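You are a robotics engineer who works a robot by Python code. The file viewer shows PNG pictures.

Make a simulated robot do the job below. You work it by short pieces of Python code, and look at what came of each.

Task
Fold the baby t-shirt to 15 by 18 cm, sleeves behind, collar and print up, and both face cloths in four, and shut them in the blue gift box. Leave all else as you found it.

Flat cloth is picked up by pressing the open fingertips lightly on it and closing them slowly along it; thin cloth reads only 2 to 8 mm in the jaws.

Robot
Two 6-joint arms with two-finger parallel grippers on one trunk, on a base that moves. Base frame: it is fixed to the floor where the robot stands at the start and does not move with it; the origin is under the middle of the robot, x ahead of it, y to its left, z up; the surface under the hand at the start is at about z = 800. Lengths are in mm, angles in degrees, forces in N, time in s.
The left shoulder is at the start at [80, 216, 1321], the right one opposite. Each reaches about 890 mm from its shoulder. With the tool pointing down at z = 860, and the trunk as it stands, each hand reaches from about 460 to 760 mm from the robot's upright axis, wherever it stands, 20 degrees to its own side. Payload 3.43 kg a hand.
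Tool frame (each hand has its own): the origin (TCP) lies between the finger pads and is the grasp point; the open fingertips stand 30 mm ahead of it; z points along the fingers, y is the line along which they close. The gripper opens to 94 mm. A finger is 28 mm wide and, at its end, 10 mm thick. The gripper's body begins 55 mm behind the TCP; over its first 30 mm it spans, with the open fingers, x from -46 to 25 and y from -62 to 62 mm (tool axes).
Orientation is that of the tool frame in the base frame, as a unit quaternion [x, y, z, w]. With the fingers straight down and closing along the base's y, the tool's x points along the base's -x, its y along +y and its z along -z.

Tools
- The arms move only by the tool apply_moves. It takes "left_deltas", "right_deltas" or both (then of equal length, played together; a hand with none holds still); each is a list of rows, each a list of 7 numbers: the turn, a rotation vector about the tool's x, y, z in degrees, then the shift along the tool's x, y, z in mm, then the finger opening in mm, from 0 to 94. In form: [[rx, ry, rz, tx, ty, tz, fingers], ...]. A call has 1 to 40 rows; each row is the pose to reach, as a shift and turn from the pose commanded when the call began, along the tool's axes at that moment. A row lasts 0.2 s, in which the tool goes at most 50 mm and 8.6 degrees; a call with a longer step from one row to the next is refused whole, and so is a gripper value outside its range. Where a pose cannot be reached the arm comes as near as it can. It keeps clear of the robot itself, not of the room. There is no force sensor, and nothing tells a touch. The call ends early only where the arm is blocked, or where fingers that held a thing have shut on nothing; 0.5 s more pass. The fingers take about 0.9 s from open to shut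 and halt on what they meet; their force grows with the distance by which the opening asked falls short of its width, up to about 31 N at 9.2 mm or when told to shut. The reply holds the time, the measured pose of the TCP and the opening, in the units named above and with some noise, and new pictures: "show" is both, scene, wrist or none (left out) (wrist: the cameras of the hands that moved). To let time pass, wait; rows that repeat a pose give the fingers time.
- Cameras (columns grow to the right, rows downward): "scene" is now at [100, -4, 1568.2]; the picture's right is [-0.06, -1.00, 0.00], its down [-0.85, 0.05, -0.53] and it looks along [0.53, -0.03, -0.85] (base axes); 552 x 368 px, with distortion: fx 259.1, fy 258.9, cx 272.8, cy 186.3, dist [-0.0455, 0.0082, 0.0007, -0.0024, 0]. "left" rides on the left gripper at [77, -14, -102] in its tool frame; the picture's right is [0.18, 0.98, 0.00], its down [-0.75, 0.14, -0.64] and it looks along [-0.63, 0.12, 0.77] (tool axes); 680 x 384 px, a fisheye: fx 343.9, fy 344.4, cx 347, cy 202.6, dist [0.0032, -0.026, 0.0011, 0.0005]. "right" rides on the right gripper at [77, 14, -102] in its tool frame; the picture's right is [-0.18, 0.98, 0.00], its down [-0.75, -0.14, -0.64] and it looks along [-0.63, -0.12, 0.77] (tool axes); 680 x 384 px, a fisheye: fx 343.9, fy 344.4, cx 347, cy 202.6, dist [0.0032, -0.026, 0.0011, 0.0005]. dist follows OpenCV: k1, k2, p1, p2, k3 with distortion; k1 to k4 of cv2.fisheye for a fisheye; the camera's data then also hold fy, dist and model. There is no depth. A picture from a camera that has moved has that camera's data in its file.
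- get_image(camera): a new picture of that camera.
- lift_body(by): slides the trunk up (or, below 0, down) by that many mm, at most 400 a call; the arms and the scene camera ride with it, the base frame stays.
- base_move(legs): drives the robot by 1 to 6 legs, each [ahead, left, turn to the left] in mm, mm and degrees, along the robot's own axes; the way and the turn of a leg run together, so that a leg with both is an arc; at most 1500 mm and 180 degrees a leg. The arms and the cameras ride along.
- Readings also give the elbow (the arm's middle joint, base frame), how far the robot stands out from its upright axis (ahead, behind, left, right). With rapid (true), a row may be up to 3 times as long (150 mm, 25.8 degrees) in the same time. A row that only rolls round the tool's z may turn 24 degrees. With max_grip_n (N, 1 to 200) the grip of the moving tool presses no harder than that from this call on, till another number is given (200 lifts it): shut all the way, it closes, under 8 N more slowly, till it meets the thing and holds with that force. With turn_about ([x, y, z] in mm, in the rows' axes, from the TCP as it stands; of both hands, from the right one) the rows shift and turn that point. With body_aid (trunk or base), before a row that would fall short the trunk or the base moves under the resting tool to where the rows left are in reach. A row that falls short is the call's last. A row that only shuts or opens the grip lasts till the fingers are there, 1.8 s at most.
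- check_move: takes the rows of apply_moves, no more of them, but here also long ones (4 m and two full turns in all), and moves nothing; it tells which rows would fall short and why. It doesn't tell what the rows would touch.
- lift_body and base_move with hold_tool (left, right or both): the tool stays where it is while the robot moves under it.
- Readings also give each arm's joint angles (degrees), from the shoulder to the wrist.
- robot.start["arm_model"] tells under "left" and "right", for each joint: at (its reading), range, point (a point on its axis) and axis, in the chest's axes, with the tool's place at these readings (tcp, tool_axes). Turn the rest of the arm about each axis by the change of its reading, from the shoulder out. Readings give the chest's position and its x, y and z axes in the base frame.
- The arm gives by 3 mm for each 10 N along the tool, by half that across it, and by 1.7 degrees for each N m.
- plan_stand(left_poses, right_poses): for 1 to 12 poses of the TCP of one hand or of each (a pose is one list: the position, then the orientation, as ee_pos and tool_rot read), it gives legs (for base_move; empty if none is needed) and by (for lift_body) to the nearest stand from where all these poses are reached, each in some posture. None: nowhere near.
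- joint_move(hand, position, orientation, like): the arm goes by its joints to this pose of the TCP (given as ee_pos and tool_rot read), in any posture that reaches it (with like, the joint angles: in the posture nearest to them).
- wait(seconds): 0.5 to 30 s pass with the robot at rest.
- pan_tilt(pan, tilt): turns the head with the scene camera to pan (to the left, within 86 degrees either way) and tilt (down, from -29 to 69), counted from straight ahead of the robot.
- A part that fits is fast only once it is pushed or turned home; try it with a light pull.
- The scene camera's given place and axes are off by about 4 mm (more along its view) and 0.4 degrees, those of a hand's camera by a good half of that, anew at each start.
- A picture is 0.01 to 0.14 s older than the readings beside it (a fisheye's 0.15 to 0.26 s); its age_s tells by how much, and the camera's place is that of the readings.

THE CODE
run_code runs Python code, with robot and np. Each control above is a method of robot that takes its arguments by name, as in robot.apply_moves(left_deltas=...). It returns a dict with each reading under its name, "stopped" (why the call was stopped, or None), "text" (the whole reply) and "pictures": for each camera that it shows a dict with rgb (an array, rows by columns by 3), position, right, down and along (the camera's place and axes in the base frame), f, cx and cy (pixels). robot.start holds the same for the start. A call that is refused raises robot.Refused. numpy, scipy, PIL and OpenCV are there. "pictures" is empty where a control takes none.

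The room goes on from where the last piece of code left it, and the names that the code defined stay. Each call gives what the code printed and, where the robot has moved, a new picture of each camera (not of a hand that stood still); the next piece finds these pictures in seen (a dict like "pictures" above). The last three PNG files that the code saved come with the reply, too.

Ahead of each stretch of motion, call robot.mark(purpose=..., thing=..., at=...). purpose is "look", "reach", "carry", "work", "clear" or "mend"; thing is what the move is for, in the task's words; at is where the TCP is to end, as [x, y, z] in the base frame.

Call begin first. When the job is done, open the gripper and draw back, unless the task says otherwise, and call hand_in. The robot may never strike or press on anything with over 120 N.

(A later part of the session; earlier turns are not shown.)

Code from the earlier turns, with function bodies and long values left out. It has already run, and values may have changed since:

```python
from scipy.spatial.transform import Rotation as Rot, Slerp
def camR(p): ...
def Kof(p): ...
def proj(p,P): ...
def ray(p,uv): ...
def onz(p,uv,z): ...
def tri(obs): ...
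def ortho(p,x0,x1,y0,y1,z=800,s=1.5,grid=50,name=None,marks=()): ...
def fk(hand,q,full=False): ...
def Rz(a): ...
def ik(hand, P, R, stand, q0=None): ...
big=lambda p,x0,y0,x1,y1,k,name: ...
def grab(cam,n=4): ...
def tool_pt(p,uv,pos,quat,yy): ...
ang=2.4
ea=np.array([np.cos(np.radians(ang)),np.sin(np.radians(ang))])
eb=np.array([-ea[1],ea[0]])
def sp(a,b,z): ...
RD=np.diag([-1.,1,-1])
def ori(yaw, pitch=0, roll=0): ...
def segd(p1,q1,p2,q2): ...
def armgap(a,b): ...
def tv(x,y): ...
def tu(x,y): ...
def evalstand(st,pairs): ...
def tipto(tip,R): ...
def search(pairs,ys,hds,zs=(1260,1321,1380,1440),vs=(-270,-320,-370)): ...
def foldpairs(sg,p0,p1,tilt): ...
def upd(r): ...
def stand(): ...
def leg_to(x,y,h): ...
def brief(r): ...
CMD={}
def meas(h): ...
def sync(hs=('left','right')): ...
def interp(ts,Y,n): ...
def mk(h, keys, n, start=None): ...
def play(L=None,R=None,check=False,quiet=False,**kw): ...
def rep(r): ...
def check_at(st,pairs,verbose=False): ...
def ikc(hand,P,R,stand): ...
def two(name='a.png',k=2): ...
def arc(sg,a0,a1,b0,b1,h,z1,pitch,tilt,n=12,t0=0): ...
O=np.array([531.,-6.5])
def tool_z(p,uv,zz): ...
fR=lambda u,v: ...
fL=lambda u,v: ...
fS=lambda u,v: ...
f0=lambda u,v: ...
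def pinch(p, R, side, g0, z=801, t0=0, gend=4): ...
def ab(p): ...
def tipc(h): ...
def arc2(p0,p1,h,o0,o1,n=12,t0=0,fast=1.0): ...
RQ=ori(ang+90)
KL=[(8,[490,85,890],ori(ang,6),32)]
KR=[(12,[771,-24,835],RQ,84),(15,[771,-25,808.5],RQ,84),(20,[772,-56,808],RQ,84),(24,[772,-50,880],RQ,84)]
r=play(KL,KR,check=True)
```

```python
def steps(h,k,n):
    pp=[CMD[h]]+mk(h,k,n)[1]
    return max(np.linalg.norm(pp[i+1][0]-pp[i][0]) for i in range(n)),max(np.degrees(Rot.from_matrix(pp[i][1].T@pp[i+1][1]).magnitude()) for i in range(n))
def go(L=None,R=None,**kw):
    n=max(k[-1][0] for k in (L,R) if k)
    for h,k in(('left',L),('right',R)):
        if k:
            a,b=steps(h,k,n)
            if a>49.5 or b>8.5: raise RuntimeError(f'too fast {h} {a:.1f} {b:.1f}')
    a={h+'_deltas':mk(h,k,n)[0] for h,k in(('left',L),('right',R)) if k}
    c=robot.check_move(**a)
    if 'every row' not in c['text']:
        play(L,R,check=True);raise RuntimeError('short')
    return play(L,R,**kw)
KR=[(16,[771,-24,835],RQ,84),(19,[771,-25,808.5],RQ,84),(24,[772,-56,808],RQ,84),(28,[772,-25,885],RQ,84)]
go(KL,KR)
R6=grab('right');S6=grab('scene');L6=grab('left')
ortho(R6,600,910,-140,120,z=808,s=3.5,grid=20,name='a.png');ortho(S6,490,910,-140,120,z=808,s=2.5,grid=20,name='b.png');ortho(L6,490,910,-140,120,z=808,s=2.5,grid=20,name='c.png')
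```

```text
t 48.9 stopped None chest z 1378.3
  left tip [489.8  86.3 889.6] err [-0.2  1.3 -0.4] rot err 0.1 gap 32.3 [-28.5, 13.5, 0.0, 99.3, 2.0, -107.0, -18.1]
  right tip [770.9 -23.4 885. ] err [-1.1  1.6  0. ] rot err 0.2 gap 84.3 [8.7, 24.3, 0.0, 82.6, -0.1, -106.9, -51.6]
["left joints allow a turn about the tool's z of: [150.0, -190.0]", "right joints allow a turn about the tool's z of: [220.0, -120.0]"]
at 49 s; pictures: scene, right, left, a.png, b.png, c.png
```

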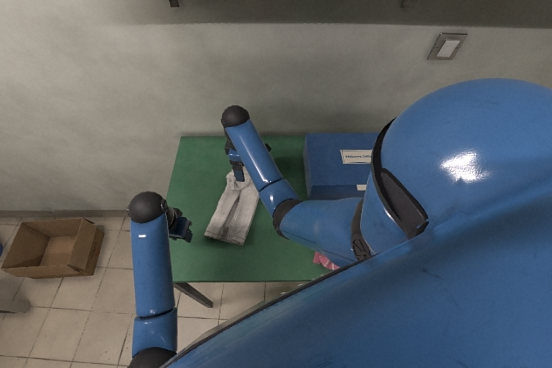

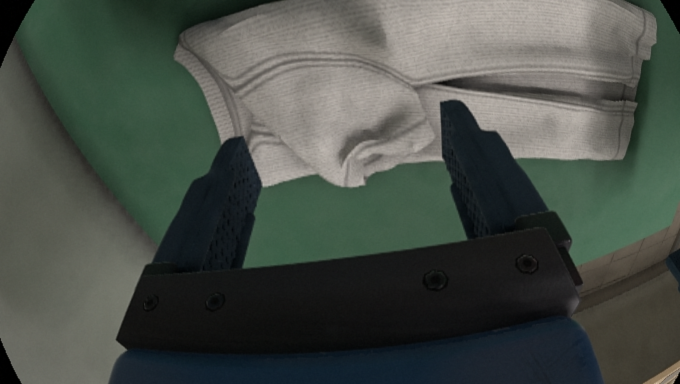

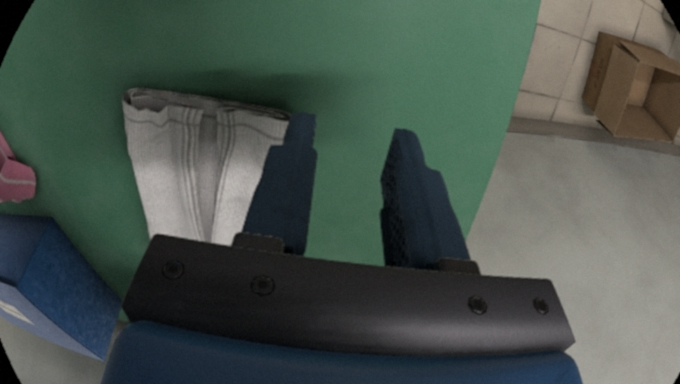

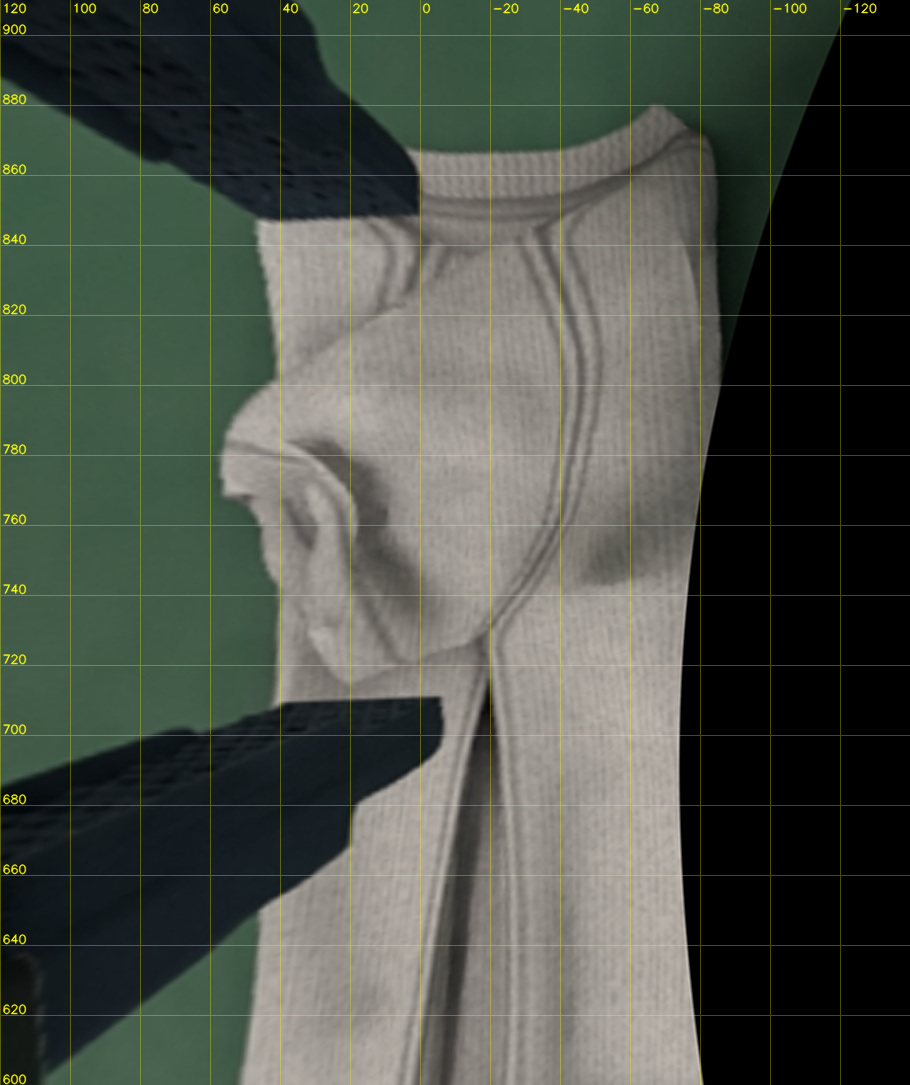

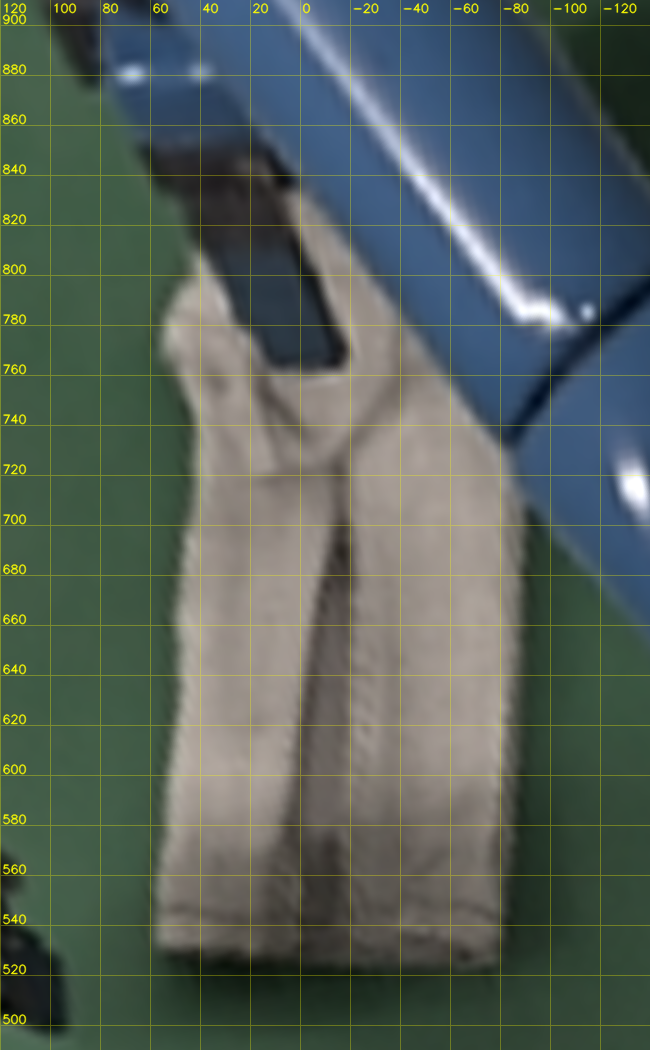

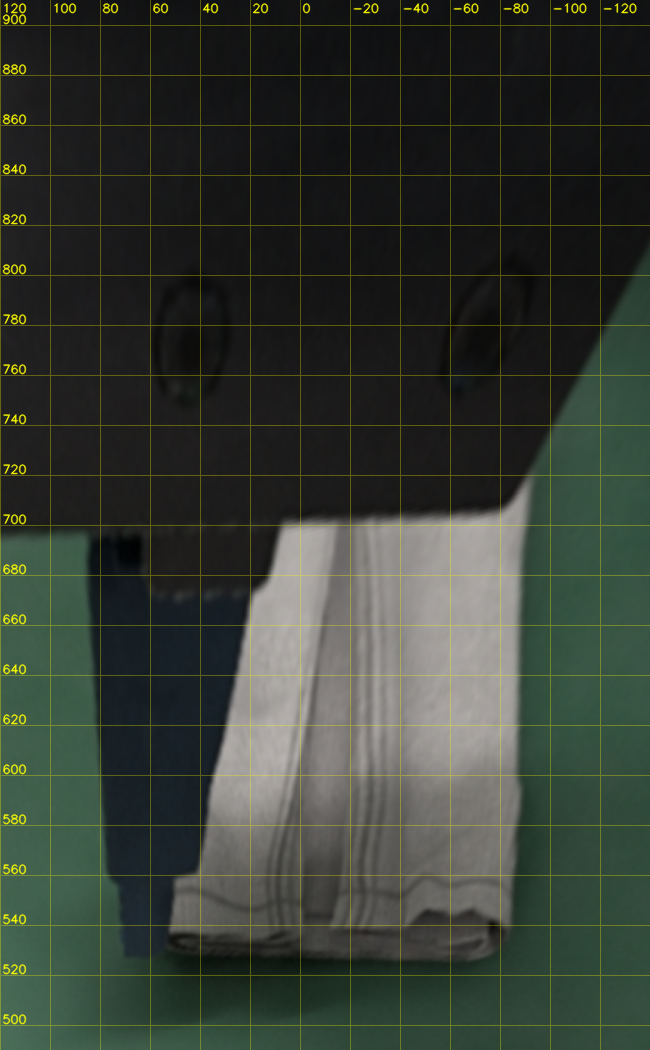

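```python
robot.mark(purpose='mend',thing='baby t-shirt',at=[690,-23,836])
RZ=ori(-1)
go(None,[(16,[692,-24.5,838],RZ,50),(19,[692,-24.5,806],RZ,50),(20,[692,-24.5,806],RZ,50),(25,[692,-24.5,806],RZ,90),(27,[692,-24.5,806],RZ,90),(32,[740,-22,868],ori(-1,5),80)])
R6=grab('right');S6=grab('scene');L6=grab('left')
ortho(R6,600,910,-140,120,z=808,s=3.5,grid=20,name='a.png');ortho(S6,490,910,-140,120,z=808,s=2.5,grid=20,name='b.png');ortho(L6,490,910,-140,120,z=808,s=2.5,grid=20,name='c.png')
```

```text
Traceback (most recent call last):
  File "code28", line 4, in <module>
    go(None,[(16,[692,-24.5,838],RZ,50),(19,[692,-24.5,806],RZ,50),(20,[692,-24.5,806],RZ,50),(25,[692,-24.5,806],RZ,90),(27,[692,-24.5,806],RZ,90),(32,[740,-22,868],ori(-1,5),80)])
    ~~^^^^^^^^^^^^^^^^^^^^^^^^^^^^^^^^^^^^^^^^^^^^^^^^^^^^^^^^^^^^^^^^^^^^^^^^^^^^^^^^^^^^^^^^^^^^^^^^^^^^^^^^^^^^^^^^^^^^^^^^^^^^^^^^^^^^^^^^^^^^^^^^^^^^^^^^^^^^^^^^^^^^^^^^^^^^^^^
  File "code27", line 10, in go
    if a>49.5 or b>8.5: raise RuntimeError(f'too fast {h} {a:.1f} {b:.1f}')
                        ^^^^^^^^^^^^^^^^^^^^^^^^^^^^^^^^^^^^^^^^^^^^^^^^^^^
RuntimeError: too fast right 22.7 8.7
at 49 s; pictures: none, as the robot has not moved
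```

```python
def retime(L,R,vmax=48,wmax=8.3):
    for it in range(60):
        n=max(k[-1][0] for k in (L,R) if k);worst=(1,None)
        for h,k in(('left',L),('right',R)):
            if not k: continue
            pp=[CMD[h]]+mk(h,k,n)[1]
            for i in range(n):
                e=max(np.linalg.norm(pp[i+1][0]-pp[i][0])/vmax,np.degrees(Rot.from_matrix(pp[i][1].T@pp[i+1][1]).magnitude())/wmax)
                if e>worst[0]: worst=(e,i+1)
        if worst[1] is None: return L,R
        sh=lambda k:[(a[0]+(a[0]>=worst[1]),*a[1:]) for a in k] if k else k
        L,R=sh(L),sh(R)
    raise RuntimeError('retime')
def go(L=None,R=None,dry=False,vmax=48,**kw):
    L,R=retime(L,R,vmax)
    n=max(k[-1][0] for k in (L,R) if k)
    if n>40: raise RuntimeError(f'{n} rows')
    if dry: return play(L,R,check=True)
    a={h+'_deltas':mk(h,k,n)[0] for h,k in(('left',L),('right',R)) if k}
    c=robot.check_move(**a)
    if 'every row' not in c['text']:
        play(L,R,check=True);raise RuntimeError('short')
    return play(L,R,**kw)
go(None,[(16,[692,-24.5,838],RZ,50),(19,[692,-24.5,806],RZ,50),(20,[692,-24.5,806],RZ,50),(25,[692,-24.5,806],RZ,90),(27,[692,-24.5,806],RZ,90),(29,[696,-24,835],RZ,90),(34,[790,-22,868],ori(-1,0),70)])
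R6=grab('right');S6=grab('scene');L6=grab('left')
ortho(R6,600,910,-140,120,z=808,s=3.5,grid=20,name='a.png');ortho(S6,490,910,-140,120,z=808,s=2.5,grid=20,name='b.png');ortho(L6,490,910,-140,120,z=808,s=2.5,grid=20,name='c.png')
```

```text
t 56.6 stopped None chest z 1378.3
  left tip [489.7  86.3 889.6] err [-0.3  1.3 -0.4] rot err 0.2 gap 32.3 [-28.5, 13.5, 0.0, 99.3, 2.0, -107.0, -18.1]
  right tip [789.1 -20.8 868.2] err [-0.9  1.2  0.2] rot err 0.3 gap 69.9 [9.9, 26.7, 0.0, 75.8, 0.1, -102.6, 40.6]
["right joints allow a turn about the tool's z of: [130.0, -210.0]"]
at 57 s; pictures: scene, right, a.png, b.png, c.png
```

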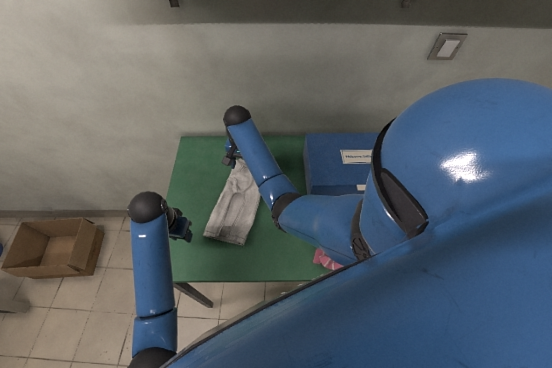

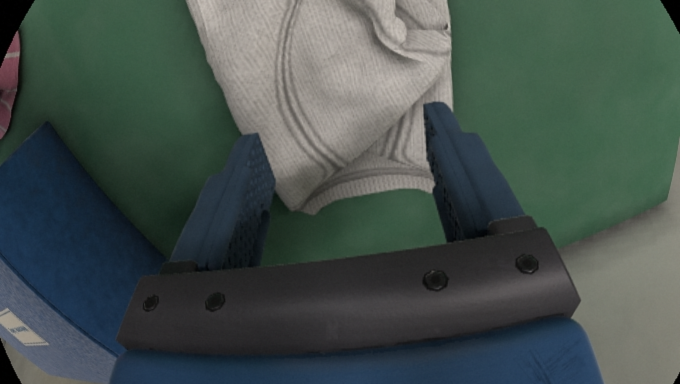

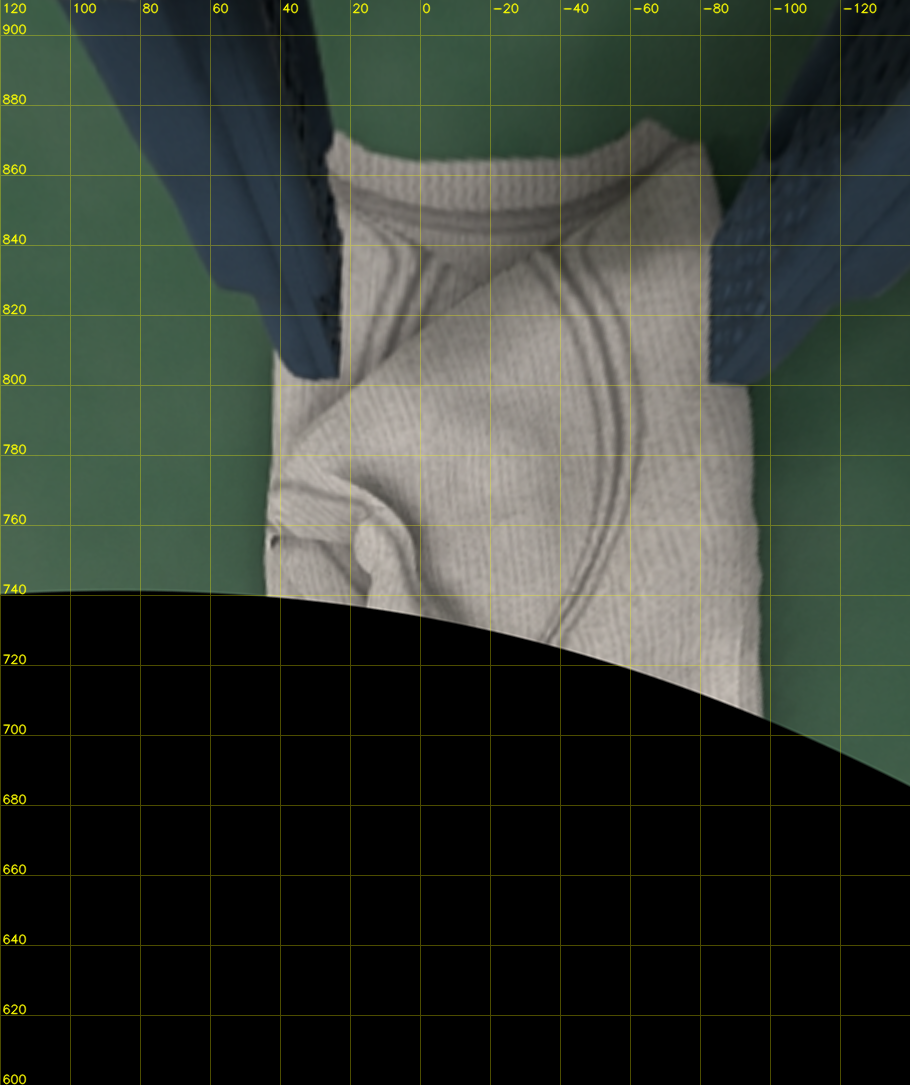

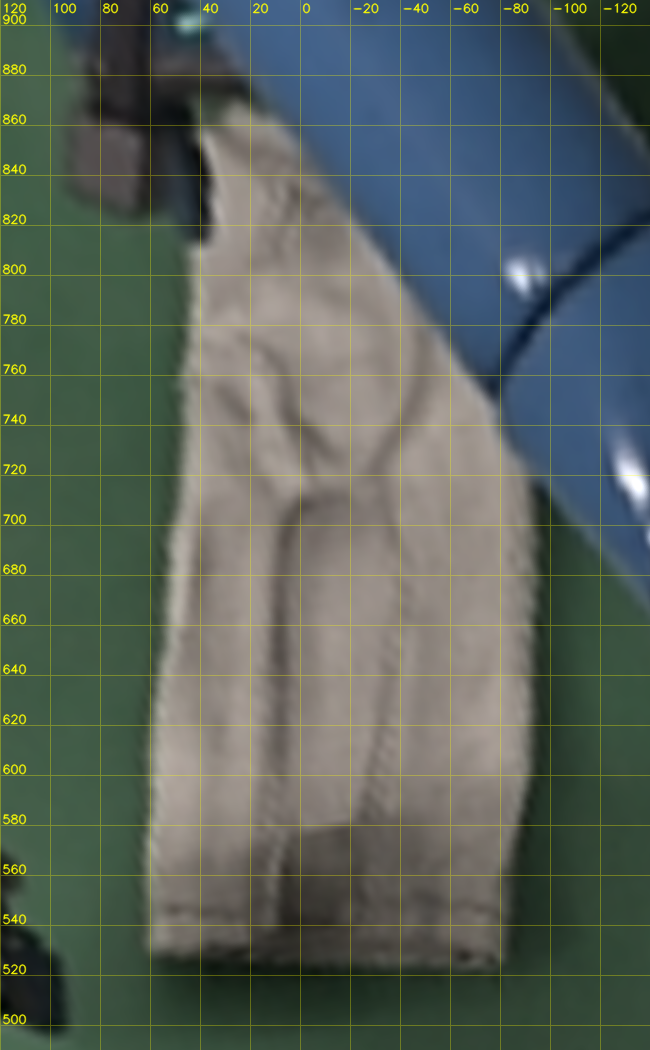

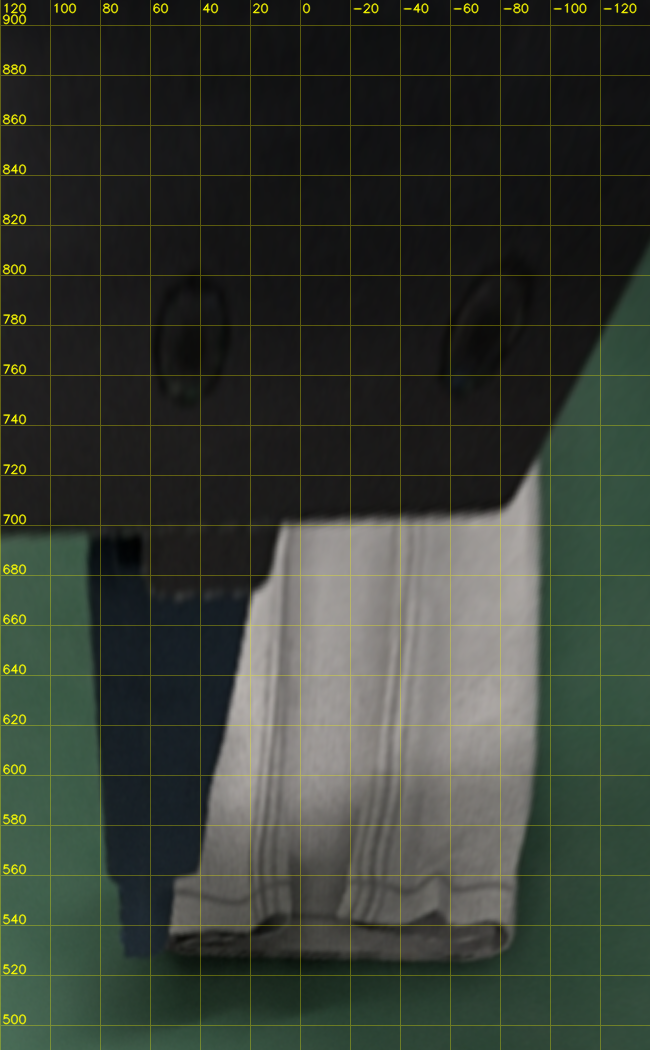

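```python
robot.mark(purpose='mend',thing='baby t-shirt',at=[823,-15,836])
c_=[823,-16.5]
go(None,[(4,[*c_,835],RZ,58),(7,[*c_,806],RZ,58),(8,[*c_,806],RZ,58),(13,[*c_,806],RZ,93),(15,[*c_,806],RZ,93),(17,[822,-17,835],RZ,93),(23,[770,-22,920],ori(-1,8),80)])
R6=grab('right');S6=grab('scene')
ortho(R6,600,910,-140,120,z=808,s=3.5,grid=20,name='a.png');ortho(S6,490,910,-140,120,z=808,s=2.5,grid=20,name='b.png')
```

```text
t 62.1 stopped None chest z 1378.3
  left tip [489.8  86.4 889.6] err [-0.2  1.4 -0.4] rot err 0.2 gap 32.3 [-28.4, 13.5, 0.0, 99.3, 2.0, -107.0, -18.1]
  right tip [769.2 -20.8 920.2] err [-0.8  1.2  0.2] rot err 0.1 gap 79.5 [5.8, 21.9, 0.0, 92.4, -5.8, -108.6, 42.6]
["right joints allow a turn about the tool's z of: [130.0, -210.0]"]
at 62 s; pictures: scene, right, a.png, b.png
```

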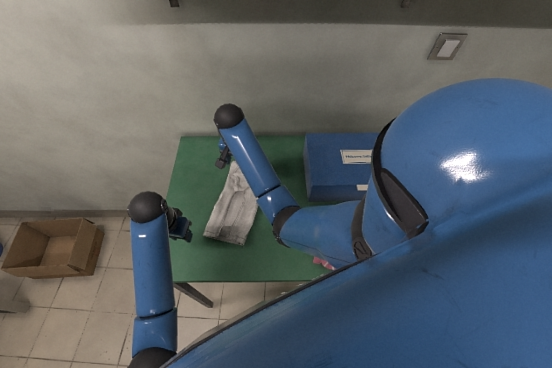

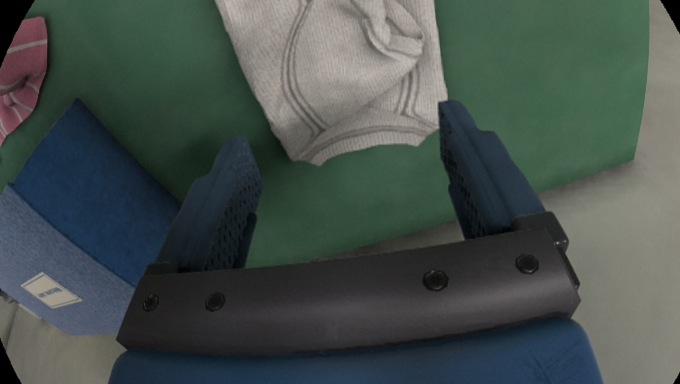

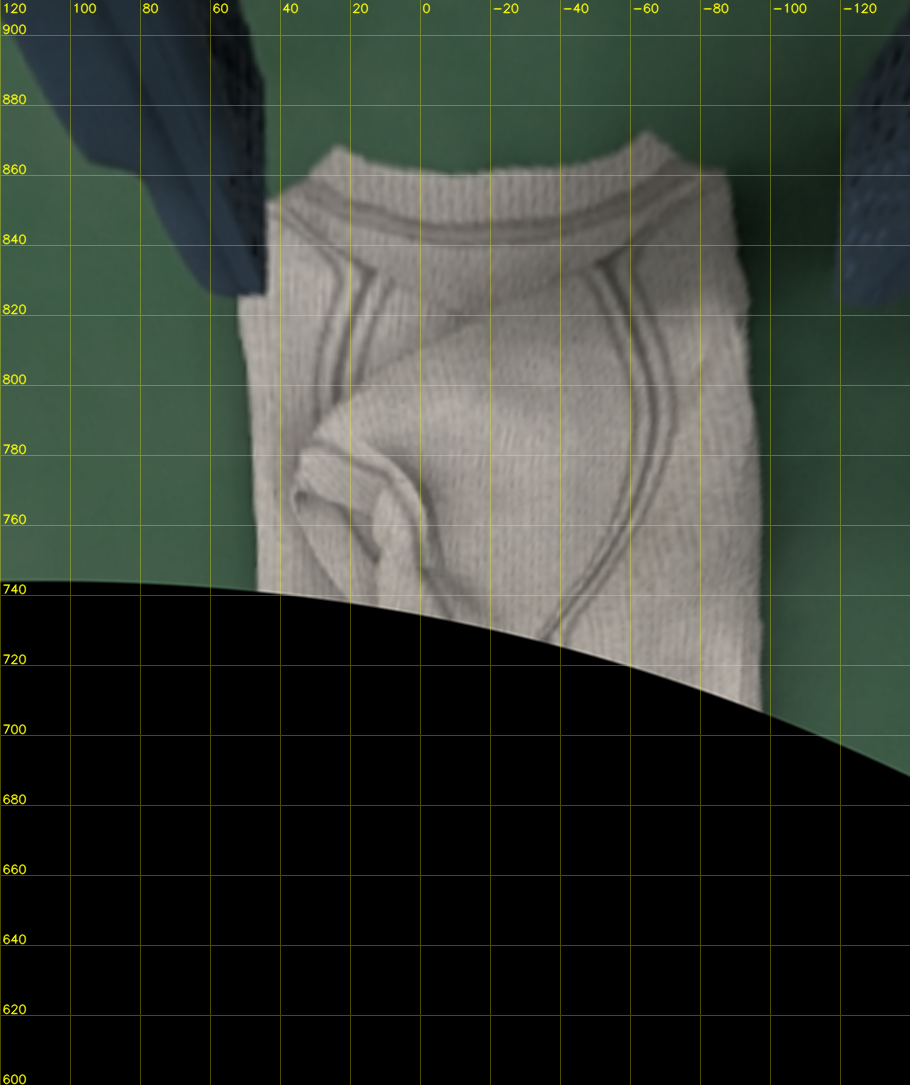

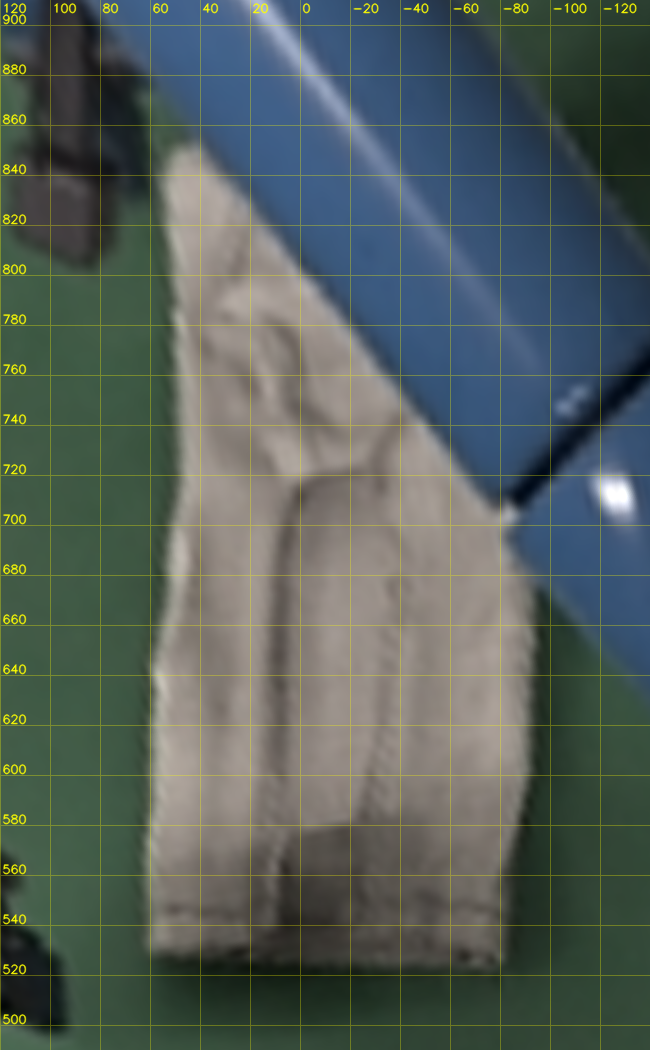

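```python
def ow(yaw,fwd=0,lean=0,fr=0):
    return Rz(fr)@Rot.from_euler('y',-fwd,degrees=True).as_matrix()@Rot.from_euler('x',lean,degrees=True).as_matrix()@Rz(yaw)@RD
def hempairs(f1,f2,ln=5,hw=50):
    out=[]
    for x,y,z,f in [(540,-11,801,0),(600,-14,900,f1*.7),(698,-18,930,f1),(790,-21,900,(f1+f2)/2),(840,-22,825,f2),(875,-22,828,f2+5)]:
        out.append((tipto([x,y+hw,z],ow(-90,f,-ln)),tipto([x,y-hw,z],ow(90,f,ln))))
    return out
for f1,f2 in [(15,0),(15,10),(20,20)]:
    pr=hempairs(f1,f2);res=[]
    for y in (-150,-100,-50,0):
      for v in (-250,-270,-300):
        x=352+(v-(y-182)*.2156)/.9765
        for hd in (0,6,12):
          for z in (1240,1270,1300,1330,1360):
            m,g=evalstand((x,y,hd,z),pr)
            res.append((round(float(m),1),round(g),round(x),y,hd,z,v))
    res.sort(reverse=True);print(f1,f2,res[:5])
    b=res[0];print(check_at(b[2:6],[(tipto([480,150,850],ow(-45,10)),tipto([500,-180,850],ow(45,10)))]+pr)[:300])
```

```text
15 0 [(-0.0, -999, 169, -150, 12, 1330, -250), (-0.0, -999, 138, -100, 0, 1330, -270), (-0.2, -999, 149, -150, 6, 1330, -270), (-0.2, -999, 147, -50, 12, 1330, -250), (-0.5, -999, 136, 0, 12, 1330, -250)]
left hand would fall short: row 6, 7 (row 6: the arm is stretched; short by 10.0 mm and 1.0 degrees; the last pose is in reach with the trunk moved by -100.0 mm; with body_aid the robot looks for a place from which the rows are in reach)
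15 10 [(3.4, 33, 169, -150, 6, 1360, -250), (3.4, 33, 158, -100, 6, 1360, -250), (1.2, 33, 136, 0, 0, 1330, -250), (0.6, 33, 147, -50, 6, 1330, -250), (0.4, 33, 147, -50, 0, 1330, -250)]
every row is in reach
20 20 [(9.5, 33, 147, -50, 0, 1360, -250), (9.3, 33, 158, -100, 6, 1360, -250), (8.9, 33, 169, -150, 12, 1360, -250), (8.9, 33, 158, -100, 0, 1360, -250), (8.7, 33, 136, 0, 0, 1360, -250)]
every row is in reach
at 62 s; pictures: scene
```

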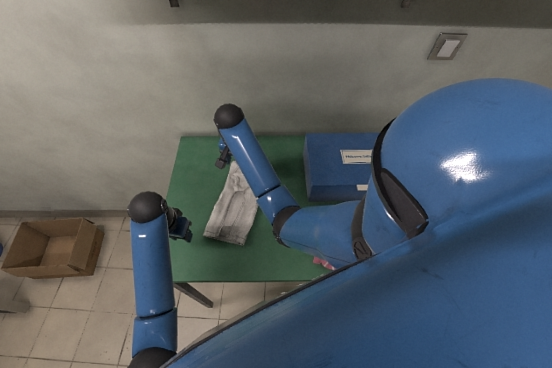

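```python
for f1,f2 in [(15,0),(15,8)]:
    pr=hempairs(f1,f2);res=[]
    for y in (-230,-200,-170,-140):
      for v in (-230,):
        x=352+(v-(y-182)*.2156)/.9765
        for hd in (4,8,12,16):
          for z in (1290,1310,1330,1350,1370):
            m,g=evalstand((x,y,hd,z),pr)
            res.append((round(float(m),1),round(g),round(x),y,hd,z,v))
    res.sort(reverse=True);print(f1,f2,res[:8])
    for b in res[:2]: print(check_at(b[2:6],[(tipto([480,150,850],ow(-45,10)),tipto([500,-180,850],ow(45,10)))]+pr)[:300])
```

```text
15 0 [(-0.5, -999, 188, -140, 12, 1330, -230), (-0.6, -999, 207, -230, 16, 1350, -230), (-0.6, -999, 194, -170, 16, 1330, -230), (-0.6, -999, 188, -140, 16, 1330, -230), (-0.7, -999, 194, -170, 8, 1350, -230), (-0.7, -999, 188, -140, 16, 1290, -230), (-0.9, -999, 188, -140, 12, 1290, -230), (-1.0, -999, 188, -140, 8, 1330, -230)]
left hand would fall short: row 7 (row 7: the arm is stretched; short by 13.0 mm and 2.0 degrees; the last pose is in reach with the trunk moved by -50.0 mm; with body_aid the robot looks for a place from which the rows are in reach)
left hand would fall short: row 7 (row 7: the arm is stretched; short by 29.0 mm and 4.0 degrees; the last pose is in reach with the trunk moved by -50.0 mm; with body_aid the robot looks for a place from which the rows are in reach)
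15 8 [(6.6, 33, 188, -140, 8, 1370, -230), (6.2, 33, 194, -170, 8, 1370, -230), (5.9, 33, 201, -200, 12, 1370, -230), (5.5, 33, 194, -170, 12, 1370, -230), (5.3, 33, 207, -230, 12, 1370, -230), (4.1, 33, 188, -140, 4, 1370, -230), (3.8, 33, 201, -200, 8, 1370, -230), (3.4, 33, 207, -230, 16, 1370, -230)]
every row is in reach
every row is in reach
at 62 s; pictures: scene
```

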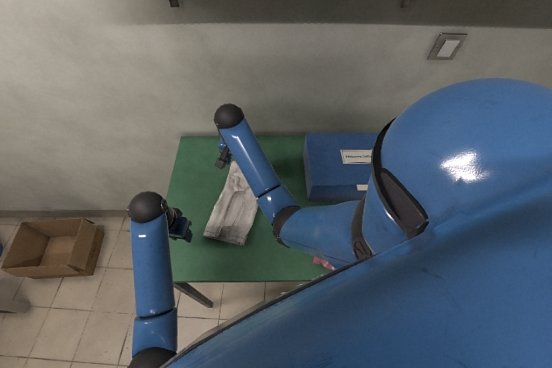

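```python
c=stand();tg=(201,-200,12)
def along(pairs,tg,n=5):
    c=stand()
    for u in np.linspace(0,1,n):
        st=(c[0]+(tg[0]-c[0])*u,c[1]+(tg[1]-c[1])*u,c[2]+(tg[2]-c[2])*u,c[3] if len(tg)<4 else c[3]+(tg[3]-c[3])*u)
        print(np.round(st),[(round(float(ikc(h,*pairs[i],st)[1]),1)) for i,h in enumerate(('left','right'))],evalstand(st,[pairs])[1])
along((CMD['left'],CMD['right']),tg)
```

```text
[ 178. -270.   49. 1378.] [7.9, 6.7] 183.05104582054304
[ 184. -253.   40. 1378.] [5.6, 8.3] 184.53311548121047
[ 189. -235.   31. 1378.] [4.4, 10.4] 184.5713951173542
[ 195. -218.   21. 1378.] [4.3, 12.9] 183.30344885632843
[ 201. -200.   12. 1378.] [5.3, 15.7] 180.57057406147402
at 62 s; pictures: none, as the robot has not moved
```

```python
robot.mark(purpose='reach',thing='baby t-shirt',at=[540,40,831])
r=upd(robot.base_move(legs=[leg_to(201,-200,12)],hold_tool='both'));print(r['text']);sync()
upd(robot.pan_tilt(pan=-5,tilt=60))
S7=grab('scene')
ortho(S7,380,1080,-760,300,z=806,s=1.4,name='a.png')
```

```text
clock: 67.8
left_ee_pos: [484.3, 87.9, 919.5]
left_tool_rot: [-0.024, 0.998, 0.0, 0.054]
left_finger_gap: 32.3
left_joint angles: [1.7, -15.9, 0.0, 131.5, 1.4, -109.6, -11.1]
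left_elbow: [169.0, 11.0, 1020.0]
right_ee_pos: [763.7, -16.6, 950.1]
right_tool_rot: [0.005, 0.998, -0.002, 0.07]
right_finger_gap: 79.5
right_joint angles: [-30.0, 35.4, 0.0, 70.0, -5.7, -99.7, 42.1]
right_elbow: [503.0, -230.0, 1105.0]
trunk travel left (down, up): [-710.0, 130.0]
robot x, y, heading: [199.6, -200.5, 12.9]
stands out: [630.0, 390.0, 380.0, 360.0]
chest position: [201.1, -200.3, 1378.3]
chest axes: [[0.9753, 0.221, -0.0002], [-0.221, 0.9753, -0.0002], [0.0002, 0.0002, 1.0]]
head pan, tilt: [-37.9, 58.1]
at 69 s; pictures: scene, right, a.png
```

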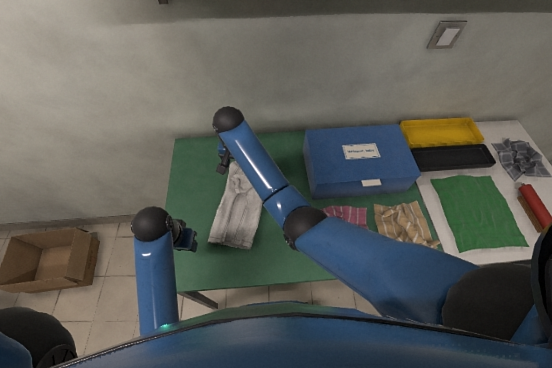

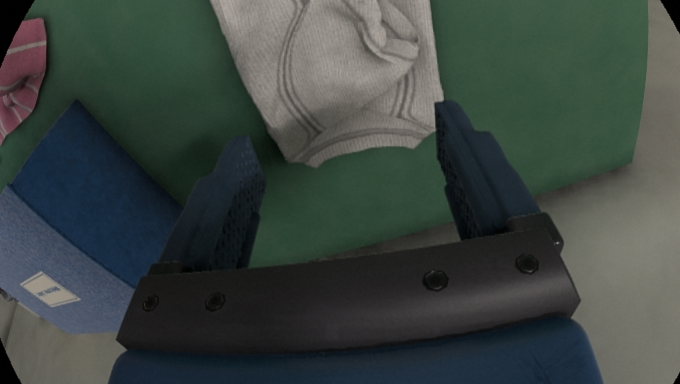

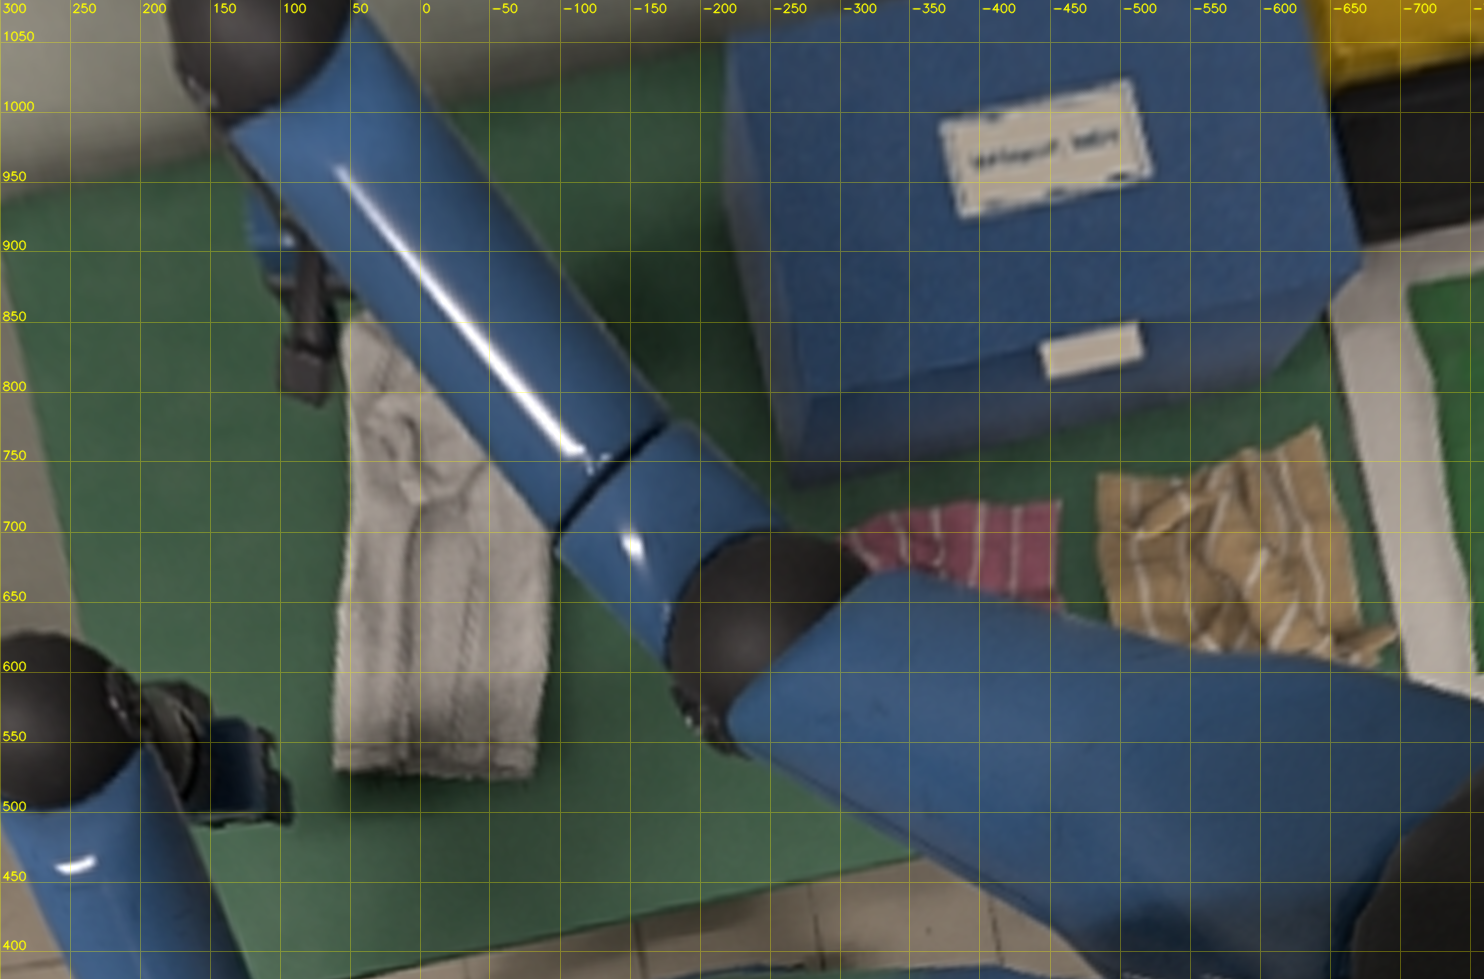

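```python
RL=ow(-90,0,-4,-2);RR=ow(90,0,4,-2)
KL=[(9,[515,75,870],ow(-48,3,-2),36),(17,[540,40,838],RL,40)]
KR=[(9,[640,-70,885],ow(48,4,2),55),(17,[536,-61,838],RR,40)]
go(KL,KR,dry=True);go(KL,KR)
L8=grab('left');R8=grab('right')
ortho(L8,470,700,-120,110,z=805,s=4,grid=20,name='a.png');ortho(R8,470,700,-120,110,z=805,s=4,grid=20,name='b.png')
```

```text
left max step 9.1 7.5 margins [5, 5, 5, 4, 4, 4, 4, 4, 4, 5, 5, 5, 6, 6, 7, 7, 7]
right max step 21.0 7.2 margins [15, 14, 12, 11, 10, 8, 8, 7, 7, 7, 8, 9, 10, 10, 11, 12, 12]
gap [180, 177, 174, 168, 161, 150, 136, 124, 112, 99, 84, 69, 55, 44, 36, 32, 31]
every row is in reach
t 73.6 stopped None chest z 1378.3
  left tip [539.9  39.9 837.8] err [-0.1 -0.1 -0.2] rot err 0.2 gap 38.4 [-7.4, -6.4, 0.0, 113.6, 4.2, -107.7, -96.0]
  right tip [536.9 -60.  837.7] err [ 0.9  1.  -0.3] rot err 0.3 gap 41.4 [-43.9, 4.3, 0.0, 101.8, 1.9, -102.6, -30.7]
["left joints allow a turn about the tool's z of: [70.0, -260.0]", "right joints allow a turn about the tool's z of: [200.0, -140.0]"]
at 74 s; pictures: scene, right, left, a.png, b.png
```

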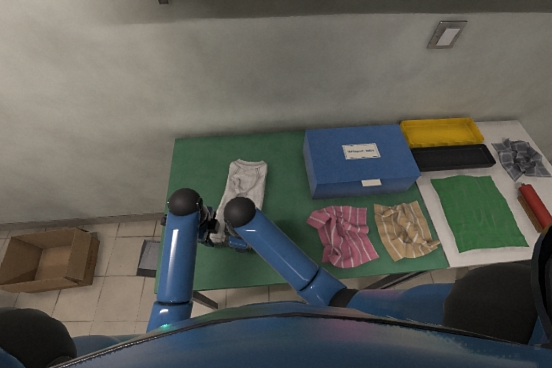

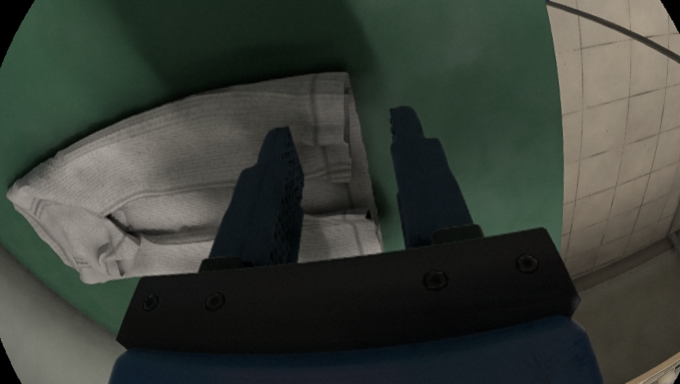

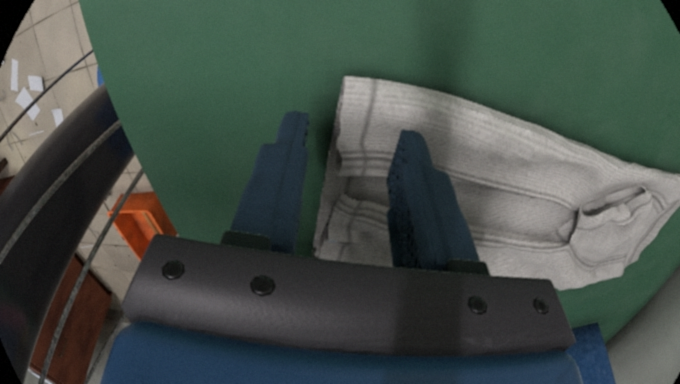

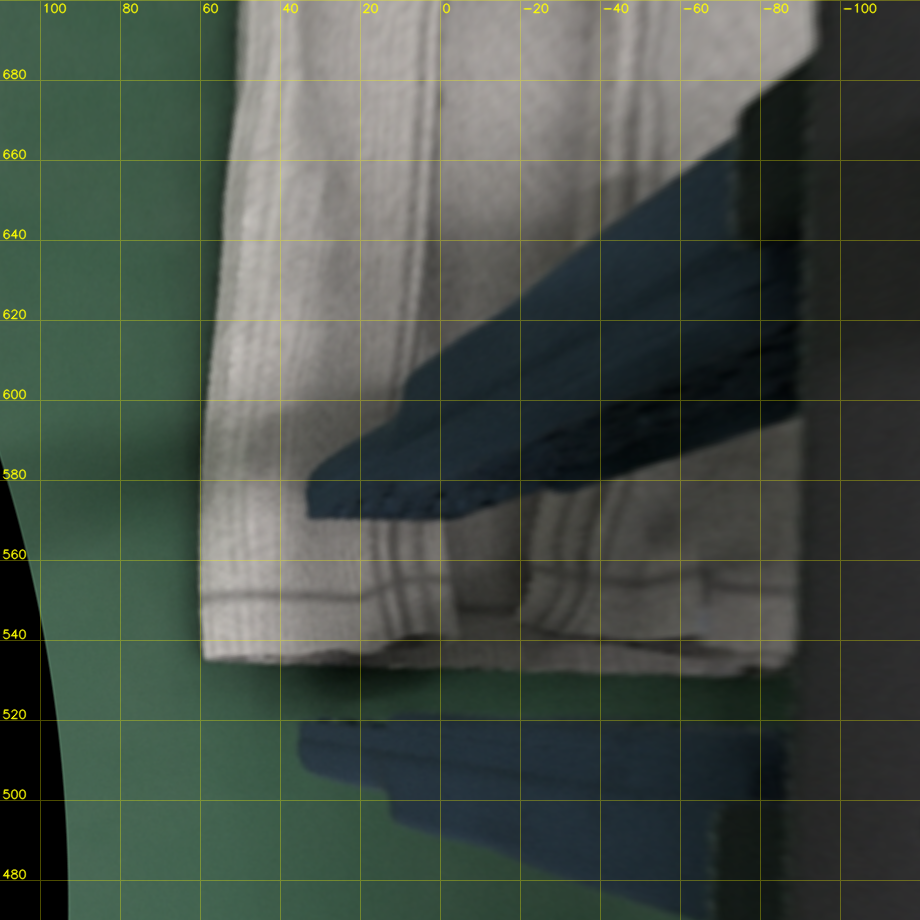

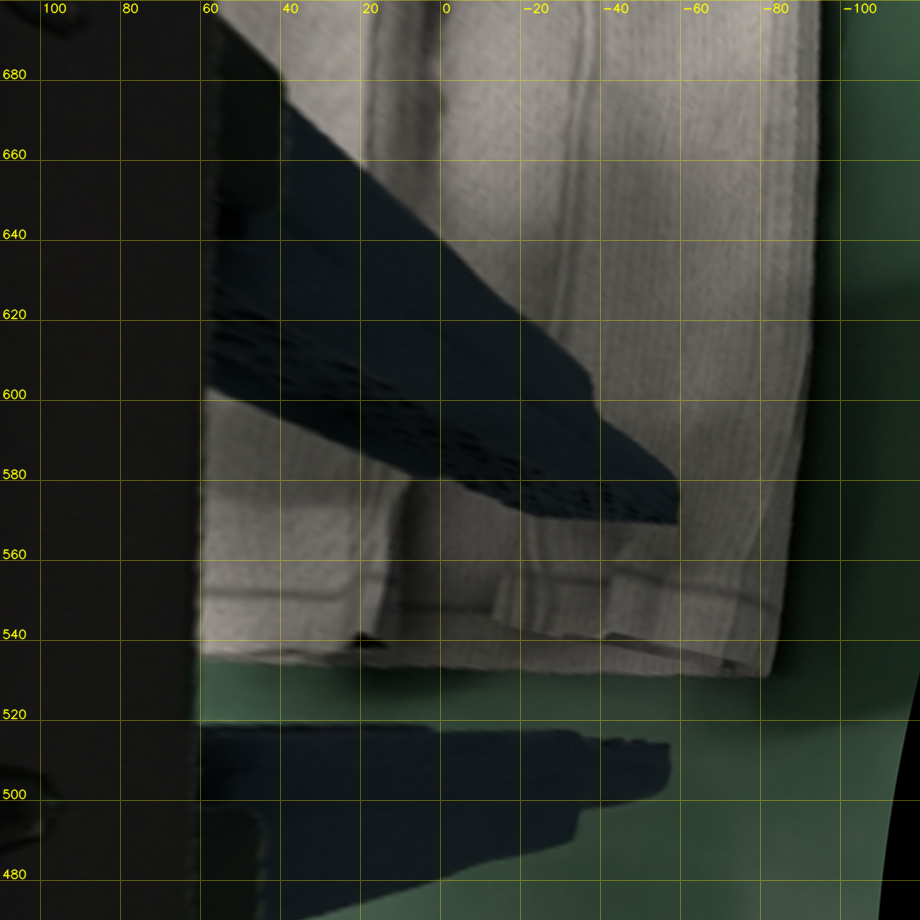

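```python
def pinch(p,R,side,g0,z=801,t0=0,gend=4):
    d=R[:,1]*side; d=np.array([d[0],d[1],0]);d/=np.linalg.norm(d); p=np.array([p[0],p[1],z],float); st=(g0-13)/4; tot=(g0-gend)/2
    return [(t0+1,p,R,g0-st),(t0+4,p+d*st*1.5,R,13),(t0+5,p+d*(st*1.5+(tot-st*1.5)*.45),R,0),(t0+7,p+d*tot,R,0)]
RL=ow(-90,5,-2,-2);RR=ow(90,5,2,-2)
pl=[549.5,40];pr_=[546,-62]
go([(2,[548,40,826],RL,40),(5,[*pl,801.5],RL,40)],[(2,[544.5,-62,826],RR,40),(5,[*pr_,801.5],RR,40)])
robot.mark(purpose='work',thing='baby t-shirt',at=[565,40,832])
go(pinch(pl,RL,1,38.4,801.5,gend=5),pinch(pr_,RR,-1,41.4,801.5,gend=5))
L9,R9=two()
```

```text
t 74.9 stopped None chest z 1378.5
  left tip [549.6  40.  802.6] err [0.1 0.  1.1] rot err 0.1 gap 38.2 [-8.5, -8.9, 0.0, 109.4, 2.6, -95.8, -96.0]
  right tip [546.5 -61.9 803.1] err [0.5 0.1 1.6] rot err 0.3 gap 41.4 [-45.5, 3.9, 0.0, 95.9, -3.2, -95.7, -30.0]
["left joints allow a turn about the tool's z of: [70.0, -150.0]", "right joints allow a turn about the tool's z of: [150.0, -140.0]"]
t 81.8 stopped None chest z 1378.3
  left tip [565.1  39.1 803.2] err [-1.1 -0.3  1.7] rot err 0.1 gap 4.5 [-9.0, -6.4, 0.0, 107.2, 2.5, -96.0, -95.6]
  right tip [564.3 -61.8 803.7] err [0.1 0.8 2.2] rot err 0.2 gap 7.7 [-43.3, 5.3, 0.0, 94.3, -3.2, -95.1, -32.2]
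["left joints allow a turn about the tool's z of: [70.0, -150.0]", "right joints allow a turn about the tool's z of: [150.0, -140.0]"]
at 82 s; pictures: scene, right, left, a.png
```

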